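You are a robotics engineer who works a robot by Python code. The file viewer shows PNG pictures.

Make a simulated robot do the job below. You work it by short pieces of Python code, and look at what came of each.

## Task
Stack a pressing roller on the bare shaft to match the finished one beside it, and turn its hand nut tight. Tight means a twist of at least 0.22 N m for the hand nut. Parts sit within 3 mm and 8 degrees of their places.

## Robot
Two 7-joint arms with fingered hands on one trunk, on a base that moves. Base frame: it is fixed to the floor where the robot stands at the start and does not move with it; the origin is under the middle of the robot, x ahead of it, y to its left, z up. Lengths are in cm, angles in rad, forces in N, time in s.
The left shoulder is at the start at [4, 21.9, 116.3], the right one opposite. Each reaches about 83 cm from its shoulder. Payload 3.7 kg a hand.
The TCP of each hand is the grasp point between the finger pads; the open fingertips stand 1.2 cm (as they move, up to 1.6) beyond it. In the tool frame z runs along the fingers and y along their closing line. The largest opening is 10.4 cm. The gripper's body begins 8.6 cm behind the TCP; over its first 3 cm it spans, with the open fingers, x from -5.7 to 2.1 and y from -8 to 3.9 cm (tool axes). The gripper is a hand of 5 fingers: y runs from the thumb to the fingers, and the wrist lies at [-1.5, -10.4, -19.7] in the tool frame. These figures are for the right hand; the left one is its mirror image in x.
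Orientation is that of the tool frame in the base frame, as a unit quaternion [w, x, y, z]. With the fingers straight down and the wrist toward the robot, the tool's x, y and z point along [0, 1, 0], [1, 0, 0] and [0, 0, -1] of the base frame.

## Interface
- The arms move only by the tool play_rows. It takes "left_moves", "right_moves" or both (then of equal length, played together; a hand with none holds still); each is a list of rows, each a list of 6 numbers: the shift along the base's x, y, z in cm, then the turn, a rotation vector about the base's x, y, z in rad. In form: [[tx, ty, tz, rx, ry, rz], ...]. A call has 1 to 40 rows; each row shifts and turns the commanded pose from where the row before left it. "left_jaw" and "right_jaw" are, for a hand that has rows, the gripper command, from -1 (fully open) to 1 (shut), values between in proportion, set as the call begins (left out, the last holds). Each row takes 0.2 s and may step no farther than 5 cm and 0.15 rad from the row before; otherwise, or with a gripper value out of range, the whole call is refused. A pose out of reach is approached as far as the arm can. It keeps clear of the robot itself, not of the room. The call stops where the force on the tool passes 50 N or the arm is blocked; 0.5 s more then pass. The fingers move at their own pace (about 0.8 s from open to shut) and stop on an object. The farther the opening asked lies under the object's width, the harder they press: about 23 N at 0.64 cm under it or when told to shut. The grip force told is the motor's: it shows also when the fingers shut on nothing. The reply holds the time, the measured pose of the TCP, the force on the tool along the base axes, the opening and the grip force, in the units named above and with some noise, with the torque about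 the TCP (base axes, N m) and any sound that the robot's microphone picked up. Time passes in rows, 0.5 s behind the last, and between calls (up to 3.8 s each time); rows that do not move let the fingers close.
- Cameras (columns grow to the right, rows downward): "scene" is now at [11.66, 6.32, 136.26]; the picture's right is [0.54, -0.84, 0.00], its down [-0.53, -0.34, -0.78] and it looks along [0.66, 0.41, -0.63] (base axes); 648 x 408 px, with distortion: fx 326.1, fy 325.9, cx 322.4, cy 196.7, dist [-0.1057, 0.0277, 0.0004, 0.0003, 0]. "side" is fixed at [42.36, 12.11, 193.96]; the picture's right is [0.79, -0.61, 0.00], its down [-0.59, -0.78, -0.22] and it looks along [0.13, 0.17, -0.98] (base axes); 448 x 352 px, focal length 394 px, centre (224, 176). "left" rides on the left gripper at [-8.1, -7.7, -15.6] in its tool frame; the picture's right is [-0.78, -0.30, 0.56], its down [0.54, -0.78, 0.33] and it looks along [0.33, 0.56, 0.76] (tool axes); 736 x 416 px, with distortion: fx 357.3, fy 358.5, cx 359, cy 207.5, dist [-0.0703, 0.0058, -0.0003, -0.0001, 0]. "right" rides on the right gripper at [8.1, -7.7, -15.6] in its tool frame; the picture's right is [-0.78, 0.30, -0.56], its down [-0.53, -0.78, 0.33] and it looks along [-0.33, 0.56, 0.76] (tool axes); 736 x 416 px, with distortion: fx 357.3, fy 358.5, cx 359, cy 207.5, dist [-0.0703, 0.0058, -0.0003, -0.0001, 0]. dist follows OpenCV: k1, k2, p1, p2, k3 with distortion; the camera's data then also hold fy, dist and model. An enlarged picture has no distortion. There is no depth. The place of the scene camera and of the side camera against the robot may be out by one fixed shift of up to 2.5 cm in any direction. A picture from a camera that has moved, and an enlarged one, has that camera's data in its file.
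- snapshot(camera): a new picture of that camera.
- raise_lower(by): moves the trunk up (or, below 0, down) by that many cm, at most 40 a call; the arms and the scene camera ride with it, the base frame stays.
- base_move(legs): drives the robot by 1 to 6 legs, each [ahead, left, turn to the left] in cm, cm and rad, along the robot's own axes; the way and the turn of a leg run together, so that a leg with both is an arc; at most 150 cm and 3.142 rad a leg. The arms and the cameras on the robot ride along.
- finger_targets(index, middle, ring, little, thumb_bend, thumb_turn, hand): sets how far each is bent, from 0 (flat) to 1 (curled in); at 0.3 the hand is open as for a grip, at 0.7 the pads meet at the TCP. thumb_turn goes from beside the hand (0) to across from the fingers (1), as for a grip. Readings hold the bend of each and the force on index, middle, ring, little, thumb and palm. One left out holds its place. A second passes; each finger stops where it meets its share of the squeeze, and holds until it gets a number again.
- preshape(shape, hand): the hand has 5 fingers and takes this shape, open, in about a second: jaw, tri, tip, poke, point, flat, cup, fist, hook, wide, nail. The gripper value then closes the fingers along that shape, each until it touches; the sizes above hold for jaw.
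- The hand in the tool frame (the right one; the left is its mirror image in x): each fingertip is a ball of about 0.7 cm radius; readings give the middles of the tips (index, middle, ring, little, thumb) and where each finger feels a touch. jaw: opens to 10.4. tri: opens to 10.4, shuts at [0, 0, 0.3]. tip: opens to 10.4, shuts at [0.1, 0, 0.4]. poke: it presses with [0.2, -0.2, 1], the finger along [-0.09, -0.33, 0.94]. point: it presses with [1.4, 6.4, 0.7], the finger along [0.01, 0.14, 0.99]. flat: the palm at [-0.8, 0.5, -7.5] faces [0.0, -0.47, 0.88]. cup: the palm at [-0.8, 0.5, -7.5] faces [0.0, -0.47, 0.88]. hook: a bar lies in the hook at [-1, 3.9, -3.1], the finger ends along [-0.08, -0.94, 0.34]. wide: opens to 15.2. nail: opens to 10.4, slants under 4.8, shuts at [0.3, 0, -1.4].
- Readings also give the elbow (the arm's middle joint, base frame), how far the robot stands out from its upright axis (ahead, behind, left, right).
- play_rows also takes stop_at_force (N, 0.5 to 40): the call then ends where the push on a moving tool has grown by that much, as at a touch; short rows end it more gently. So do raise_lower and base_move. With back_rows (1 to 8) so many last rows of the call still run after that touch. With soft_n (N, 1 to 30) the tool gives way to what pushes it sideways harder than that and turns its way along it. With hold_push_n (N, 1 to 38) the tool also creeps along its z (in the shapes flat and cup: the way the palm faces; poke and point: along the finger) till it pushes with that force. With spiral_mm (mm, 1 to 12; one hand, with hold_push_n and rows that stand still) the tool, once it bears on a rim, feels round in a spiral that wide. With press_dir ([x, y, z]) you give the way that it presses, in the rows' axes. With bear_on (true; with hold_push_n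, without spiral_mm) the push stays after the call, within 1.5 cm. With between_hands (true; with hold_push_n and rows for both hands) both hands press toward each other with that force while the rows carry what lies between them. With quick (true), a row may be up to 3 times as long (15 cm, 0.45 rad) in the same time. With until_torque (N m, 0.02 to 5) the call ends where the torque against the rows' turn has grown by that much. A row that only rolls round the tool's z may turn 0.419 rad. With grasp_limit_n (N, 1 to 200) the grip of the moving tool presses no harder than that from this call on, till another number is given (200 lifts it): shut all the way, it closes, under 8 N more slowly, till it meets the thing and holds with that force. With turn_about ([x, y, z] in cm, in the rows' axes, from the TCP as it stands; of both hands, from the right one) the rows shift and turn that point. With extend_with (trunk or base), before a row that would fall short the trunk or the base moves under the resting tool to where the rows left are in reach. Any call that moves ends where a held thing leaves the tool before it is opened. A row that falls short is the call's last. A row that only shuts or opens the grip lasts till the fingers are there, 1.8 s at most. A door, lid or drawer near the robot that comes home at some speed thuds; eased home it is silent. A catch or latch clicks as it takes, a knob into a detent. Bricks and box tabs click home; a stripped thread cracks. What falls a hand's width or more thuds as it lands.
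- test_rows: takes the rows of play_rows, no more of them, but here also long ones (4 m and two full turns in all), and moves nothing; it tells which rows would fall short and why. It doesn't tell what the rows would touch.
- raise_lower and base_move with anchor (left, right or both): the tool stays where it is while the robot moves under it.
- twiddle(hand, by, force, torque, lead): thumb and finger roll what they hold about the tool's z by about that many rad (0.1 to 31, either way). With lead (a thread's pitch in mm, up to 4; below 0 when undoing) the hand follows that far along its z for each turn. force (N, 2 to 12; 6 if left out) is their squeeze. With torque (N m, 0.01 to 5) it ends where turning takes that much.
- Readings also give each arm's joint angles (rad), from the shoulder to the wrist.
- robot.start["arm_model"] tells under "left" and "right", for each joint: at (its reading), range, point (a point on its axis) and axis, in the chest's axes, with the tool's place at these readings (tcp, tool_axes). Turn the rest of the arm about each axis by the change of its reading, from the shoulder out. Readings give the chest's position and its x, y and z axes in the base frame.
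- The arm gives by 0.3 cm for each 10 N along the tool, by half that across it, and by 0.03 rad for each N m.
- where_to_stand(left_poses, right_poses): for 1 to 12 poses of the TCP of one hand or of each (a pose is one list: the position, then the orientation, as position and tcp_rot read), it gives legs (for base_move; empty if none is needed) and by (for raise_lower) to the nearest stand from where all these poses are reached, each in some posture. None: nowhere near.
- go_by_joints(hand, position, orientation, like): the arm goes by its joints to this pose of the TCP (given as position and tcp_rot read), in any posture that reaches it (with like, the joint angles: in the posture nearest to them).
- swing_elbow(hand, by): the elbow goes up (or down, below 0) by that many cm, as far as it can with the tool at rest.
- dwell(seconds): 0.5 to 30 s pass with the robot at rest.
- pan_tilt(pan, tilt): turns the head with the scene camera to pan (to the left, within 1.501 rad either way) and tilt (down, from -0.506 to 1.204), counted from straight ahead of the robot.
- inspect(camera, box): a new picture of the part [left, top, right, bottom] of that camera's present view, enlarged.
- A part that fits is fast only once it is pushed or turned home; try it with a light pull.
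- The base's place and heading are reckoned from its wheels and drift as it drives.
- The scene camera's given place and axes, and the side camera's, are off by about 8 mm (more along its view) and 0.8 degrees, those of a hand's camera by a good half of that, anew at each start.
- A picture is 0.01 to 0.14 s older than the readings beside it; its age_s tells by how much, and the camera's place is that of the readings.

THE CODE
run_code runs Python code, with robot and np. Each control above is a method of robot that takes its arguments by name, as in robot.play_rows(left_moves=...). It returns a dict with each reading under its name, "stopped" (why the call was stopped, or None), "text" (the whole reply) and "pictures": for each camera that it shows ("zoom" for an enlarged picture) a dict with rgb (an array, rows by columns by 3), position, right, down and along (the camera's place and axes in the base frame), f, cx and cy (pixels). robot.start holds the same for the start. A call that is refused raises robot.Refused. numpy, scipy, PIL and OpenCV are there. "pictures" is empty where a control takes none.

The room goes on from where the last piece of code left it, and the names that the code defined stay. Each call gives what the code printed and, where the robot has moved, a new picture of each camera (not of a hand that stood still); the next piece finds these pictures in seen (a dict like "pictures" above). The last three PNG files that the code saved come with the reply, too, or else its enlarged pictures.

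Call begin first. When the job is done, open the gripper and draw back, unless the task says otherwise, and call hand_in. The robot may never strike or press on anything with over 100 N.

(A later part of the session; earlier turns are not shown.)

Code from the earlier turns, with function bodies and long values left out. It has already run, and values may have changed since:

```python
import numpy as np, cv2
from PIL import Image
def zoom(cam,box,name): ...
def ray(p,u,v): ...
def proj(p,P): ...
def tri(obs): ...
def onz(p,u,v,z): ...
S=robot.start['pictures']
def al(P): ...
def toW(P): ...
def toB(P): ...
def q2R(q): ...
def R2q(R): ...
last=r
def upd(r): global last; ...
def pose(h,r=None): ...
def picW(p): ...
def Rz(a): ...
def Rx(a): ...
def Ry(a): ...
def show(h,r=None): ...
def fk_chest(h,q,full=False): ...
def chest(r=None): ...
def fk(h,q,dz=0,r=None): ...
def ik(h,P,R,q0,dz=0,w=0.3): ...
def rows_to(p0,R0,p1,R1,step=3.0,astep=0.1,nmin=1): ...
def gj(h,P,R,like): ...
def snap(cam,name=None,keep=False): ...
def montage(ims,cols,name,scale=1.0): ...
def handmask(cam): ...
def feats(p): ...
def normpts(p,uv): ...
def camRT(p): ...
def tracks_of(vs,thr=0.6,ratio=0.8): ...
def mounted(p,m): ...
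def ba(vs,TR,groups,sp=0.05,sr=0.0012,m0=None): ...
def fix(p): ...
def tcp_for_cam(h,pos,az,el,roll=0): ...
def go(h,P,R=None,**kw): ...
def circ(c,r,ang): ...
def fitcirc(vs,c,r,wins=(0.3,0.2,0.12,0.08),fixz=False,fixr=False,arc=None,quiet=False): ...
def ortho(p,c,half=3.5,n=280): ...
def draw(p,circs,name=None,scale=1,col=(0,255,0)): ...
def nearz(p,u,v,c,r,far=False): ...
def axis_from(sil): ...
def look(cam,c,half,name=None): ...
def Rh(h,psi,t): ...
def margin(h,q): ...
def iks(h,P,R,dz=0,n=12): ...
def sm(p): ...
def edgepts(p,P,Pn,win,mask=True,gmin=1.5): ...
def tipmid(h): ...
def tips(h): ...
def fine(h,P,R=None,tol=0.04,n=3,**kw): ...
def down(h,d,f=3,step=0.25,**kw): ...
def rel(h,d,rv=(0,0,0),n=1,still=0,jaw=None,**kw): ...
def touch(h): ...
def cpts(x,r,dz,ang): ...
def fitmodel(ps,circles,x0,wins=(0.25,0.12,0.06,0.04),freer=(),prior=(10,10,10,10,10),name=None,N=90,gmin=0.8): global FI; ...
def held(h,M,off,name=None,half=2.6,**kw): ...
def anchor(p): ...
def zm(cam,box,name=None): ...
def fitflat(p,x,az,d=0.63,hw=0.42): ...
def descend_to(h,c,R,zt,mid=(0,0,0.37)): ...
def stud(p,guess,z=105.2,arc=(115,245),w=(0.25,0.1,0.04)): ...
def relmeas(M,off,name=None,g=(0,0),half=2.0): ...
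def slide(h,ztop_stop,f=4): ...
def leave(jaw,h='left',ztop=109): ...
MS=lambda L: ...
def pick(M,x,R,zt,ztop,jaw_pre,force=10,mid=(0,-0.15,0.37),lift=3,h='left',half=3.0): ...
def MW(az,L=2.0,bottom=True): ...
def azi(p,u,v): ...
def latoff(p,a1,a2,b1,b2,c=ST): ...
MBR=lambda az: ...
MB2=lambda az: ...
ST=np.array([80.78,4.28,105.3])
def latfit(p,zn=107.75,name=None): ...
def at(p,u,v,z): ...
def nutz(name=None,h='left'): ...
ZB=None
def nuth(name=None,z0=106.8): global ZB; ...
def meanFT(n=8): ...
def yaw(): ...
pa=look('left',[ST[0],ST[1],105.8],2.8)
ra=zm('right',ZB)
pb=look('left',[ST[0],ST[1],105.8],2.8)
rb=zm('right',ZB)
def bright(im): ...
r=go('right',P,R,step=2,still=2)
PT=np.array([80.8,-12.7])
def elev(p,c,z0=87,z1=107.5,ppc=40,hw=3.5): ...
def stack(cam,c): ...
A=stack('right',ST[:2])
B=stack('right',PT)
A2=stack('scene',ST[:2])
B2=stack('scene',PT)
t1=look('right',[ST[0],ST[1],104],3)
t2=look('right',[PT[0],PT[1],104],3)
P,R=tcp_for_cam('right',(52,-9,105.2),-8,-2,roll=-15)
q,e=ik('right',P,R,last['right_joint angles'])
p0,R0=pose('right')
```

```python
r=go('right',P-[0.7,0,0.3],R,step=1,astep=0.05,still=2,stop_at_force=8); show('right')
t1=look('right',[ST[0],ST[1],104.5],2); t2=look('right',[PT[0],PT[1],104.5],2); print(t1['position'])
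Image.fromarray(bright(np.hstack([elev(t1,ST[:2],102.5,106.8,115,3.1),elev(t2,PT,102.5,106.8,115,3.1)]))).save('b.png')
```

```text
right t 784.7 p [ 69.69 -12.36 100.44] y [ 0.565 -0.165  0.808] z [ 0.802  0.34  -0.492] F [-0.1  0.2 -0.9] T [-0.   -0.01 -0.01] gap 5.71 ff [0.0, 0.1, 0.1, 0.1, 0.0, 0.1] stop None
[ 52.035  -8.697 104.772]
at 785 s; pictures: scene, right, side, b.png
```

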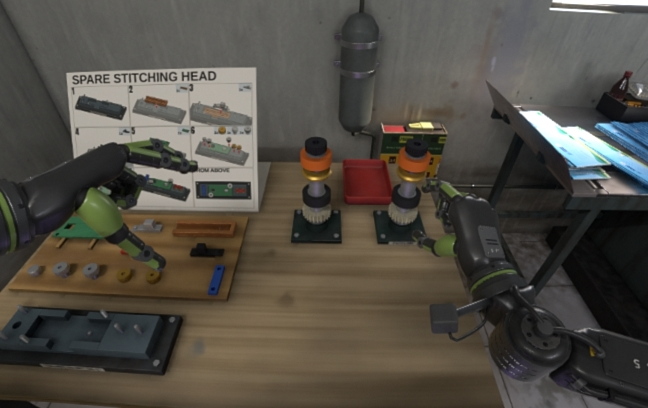

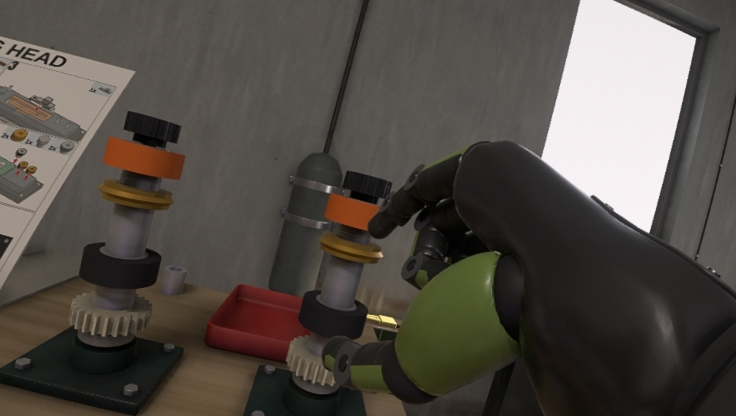

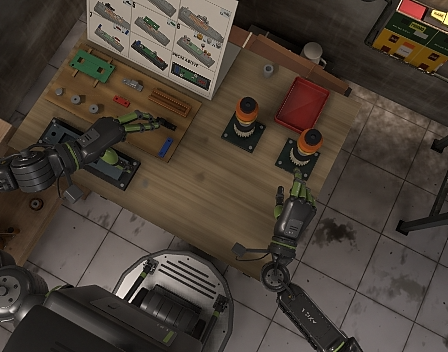

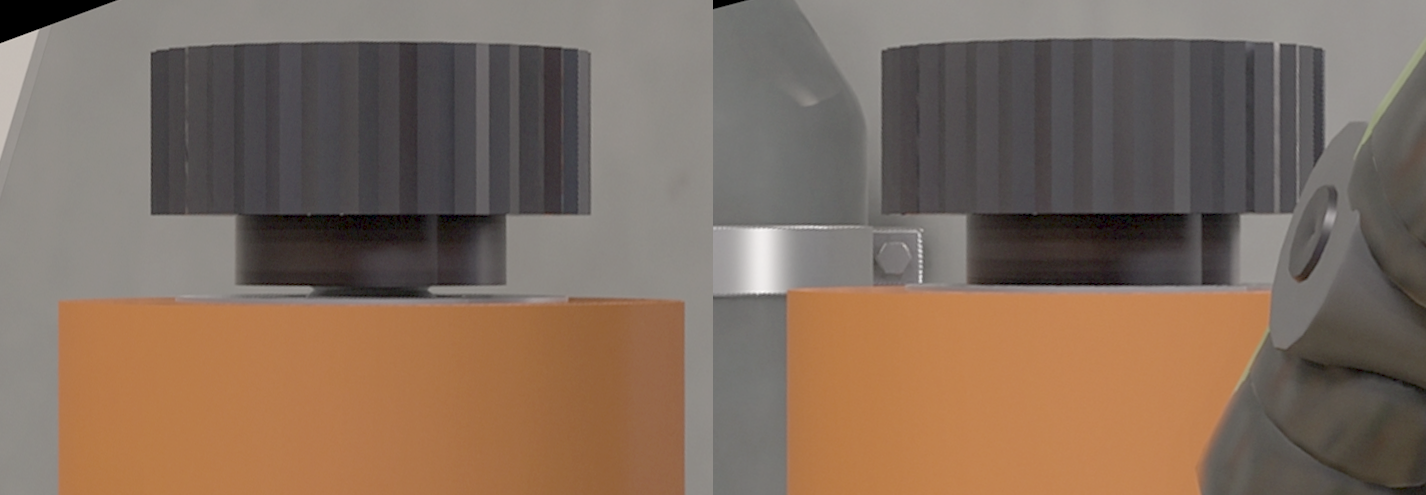

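```python
r=go('right',(62,-18,108),Ry(-25)@Rh('right',0,30),step=2)
r=go('right',(54,-28,116),Rh('right',0,20),jaw=-1); show('right')
r=go('left',(52,32,118),Rh('left',0,20),jaw=-1,still=2); show('left')
p=snap('side'); a=S['side']['rgb']; b=p['rgb']
df=np.clip(np.abs(cv2.GaussianBlur(a,(3,3),0).astype(int)-cv2.GaussianBlur(b,(3,3),0).astype(int))*3,0,255).astype(np.uint8)
montage([cv2.resize(i[20:300,20:380],None,fx=1.4,fy=1.4,interpolation=cv2.INTER_CUBIC) for i in (a,b,df)],3,'a.png')
look('scene',[80.8,-4,96],14,'b.png');
```

```text
right t 791.9 p [ 54.05 -27.85 115.99] y [1.    0.003 0.001] z [ 0.    0.34 -0.94] F [ 0.1 -0.  -0.4] T [ 0.02 -0.01  0.  ] gap 9.81 ff [0.1, 0.1, 0.0, 0.0, 0.1, 0.1] stop None
left t 793.9 p [ 52.11  32.21 118.24] y [ 1.     0.    -0.003] z [-0.002 -0.348 -0.938] F [ 0.4 -0.3 -1.1] T [-0.01 -0.02  0.02] gap 9.66 ff [0.1, 0.0, 0.0, 0.1, 0.0, 0.0] stop None
at 795 s; pictures: scene, right, left, side, a.png, b.png
```

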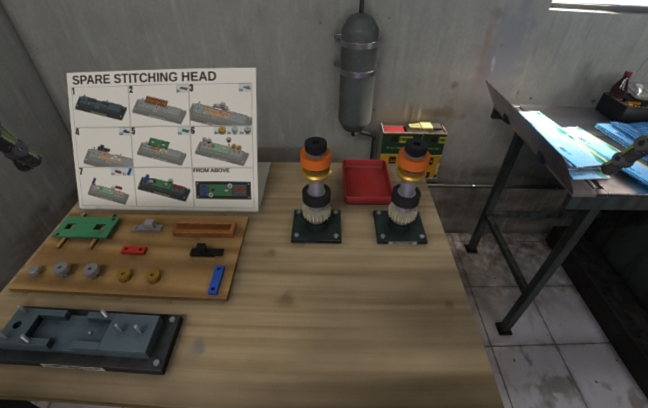

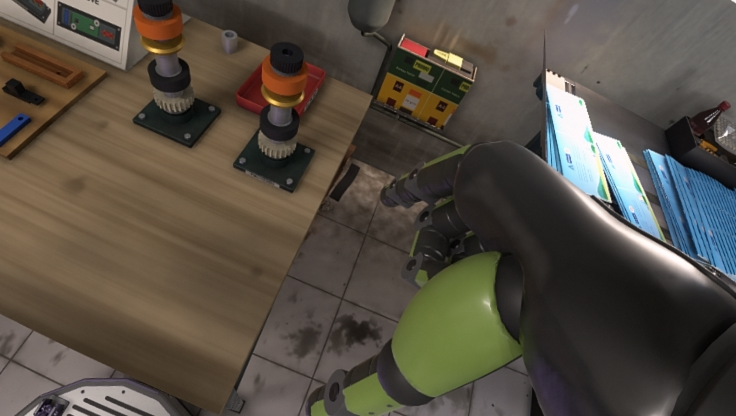

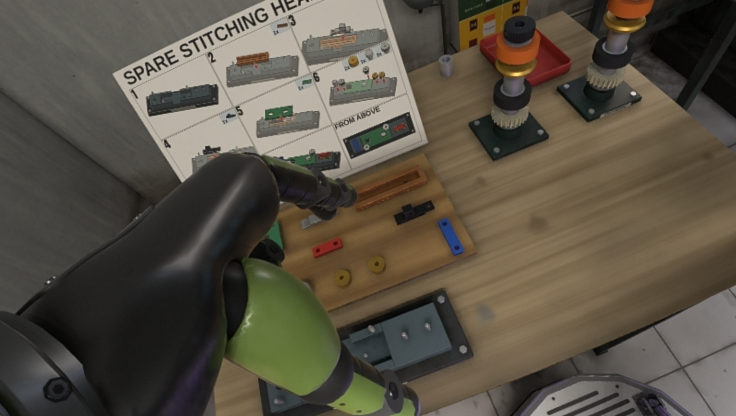

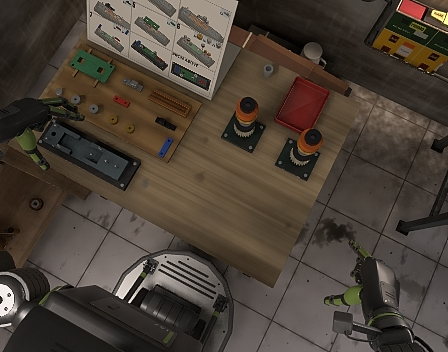

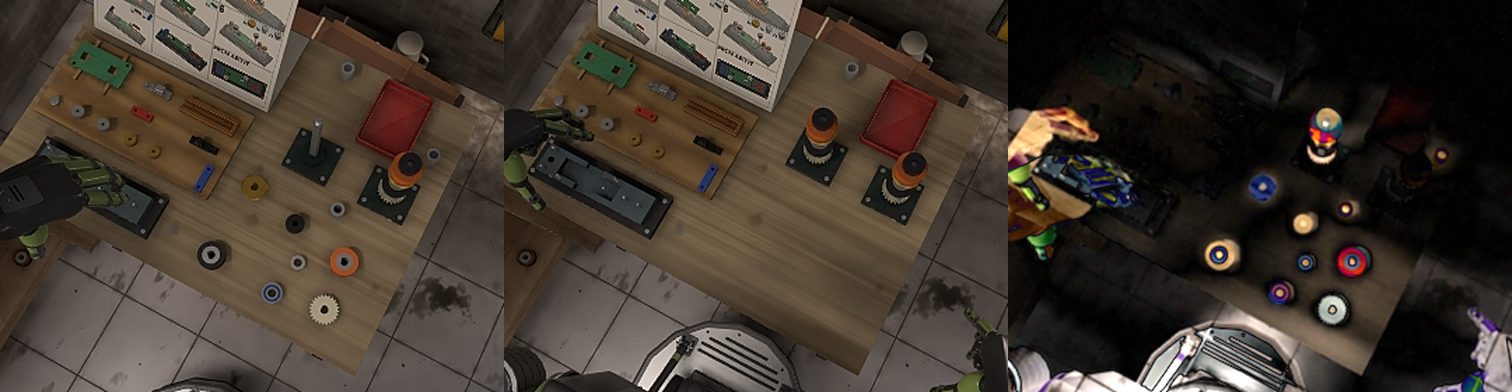

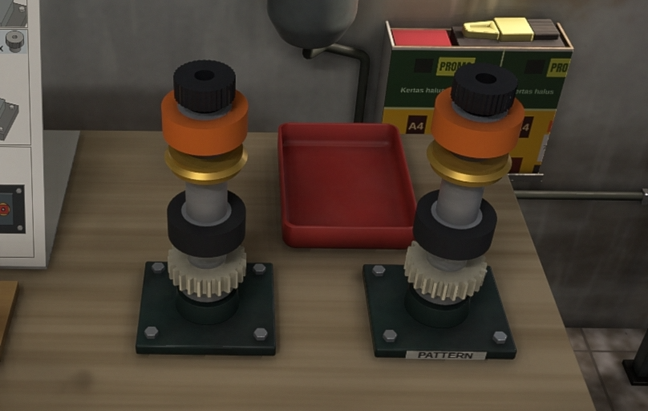

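Request:
hand_in()

```text
Handed in.
```

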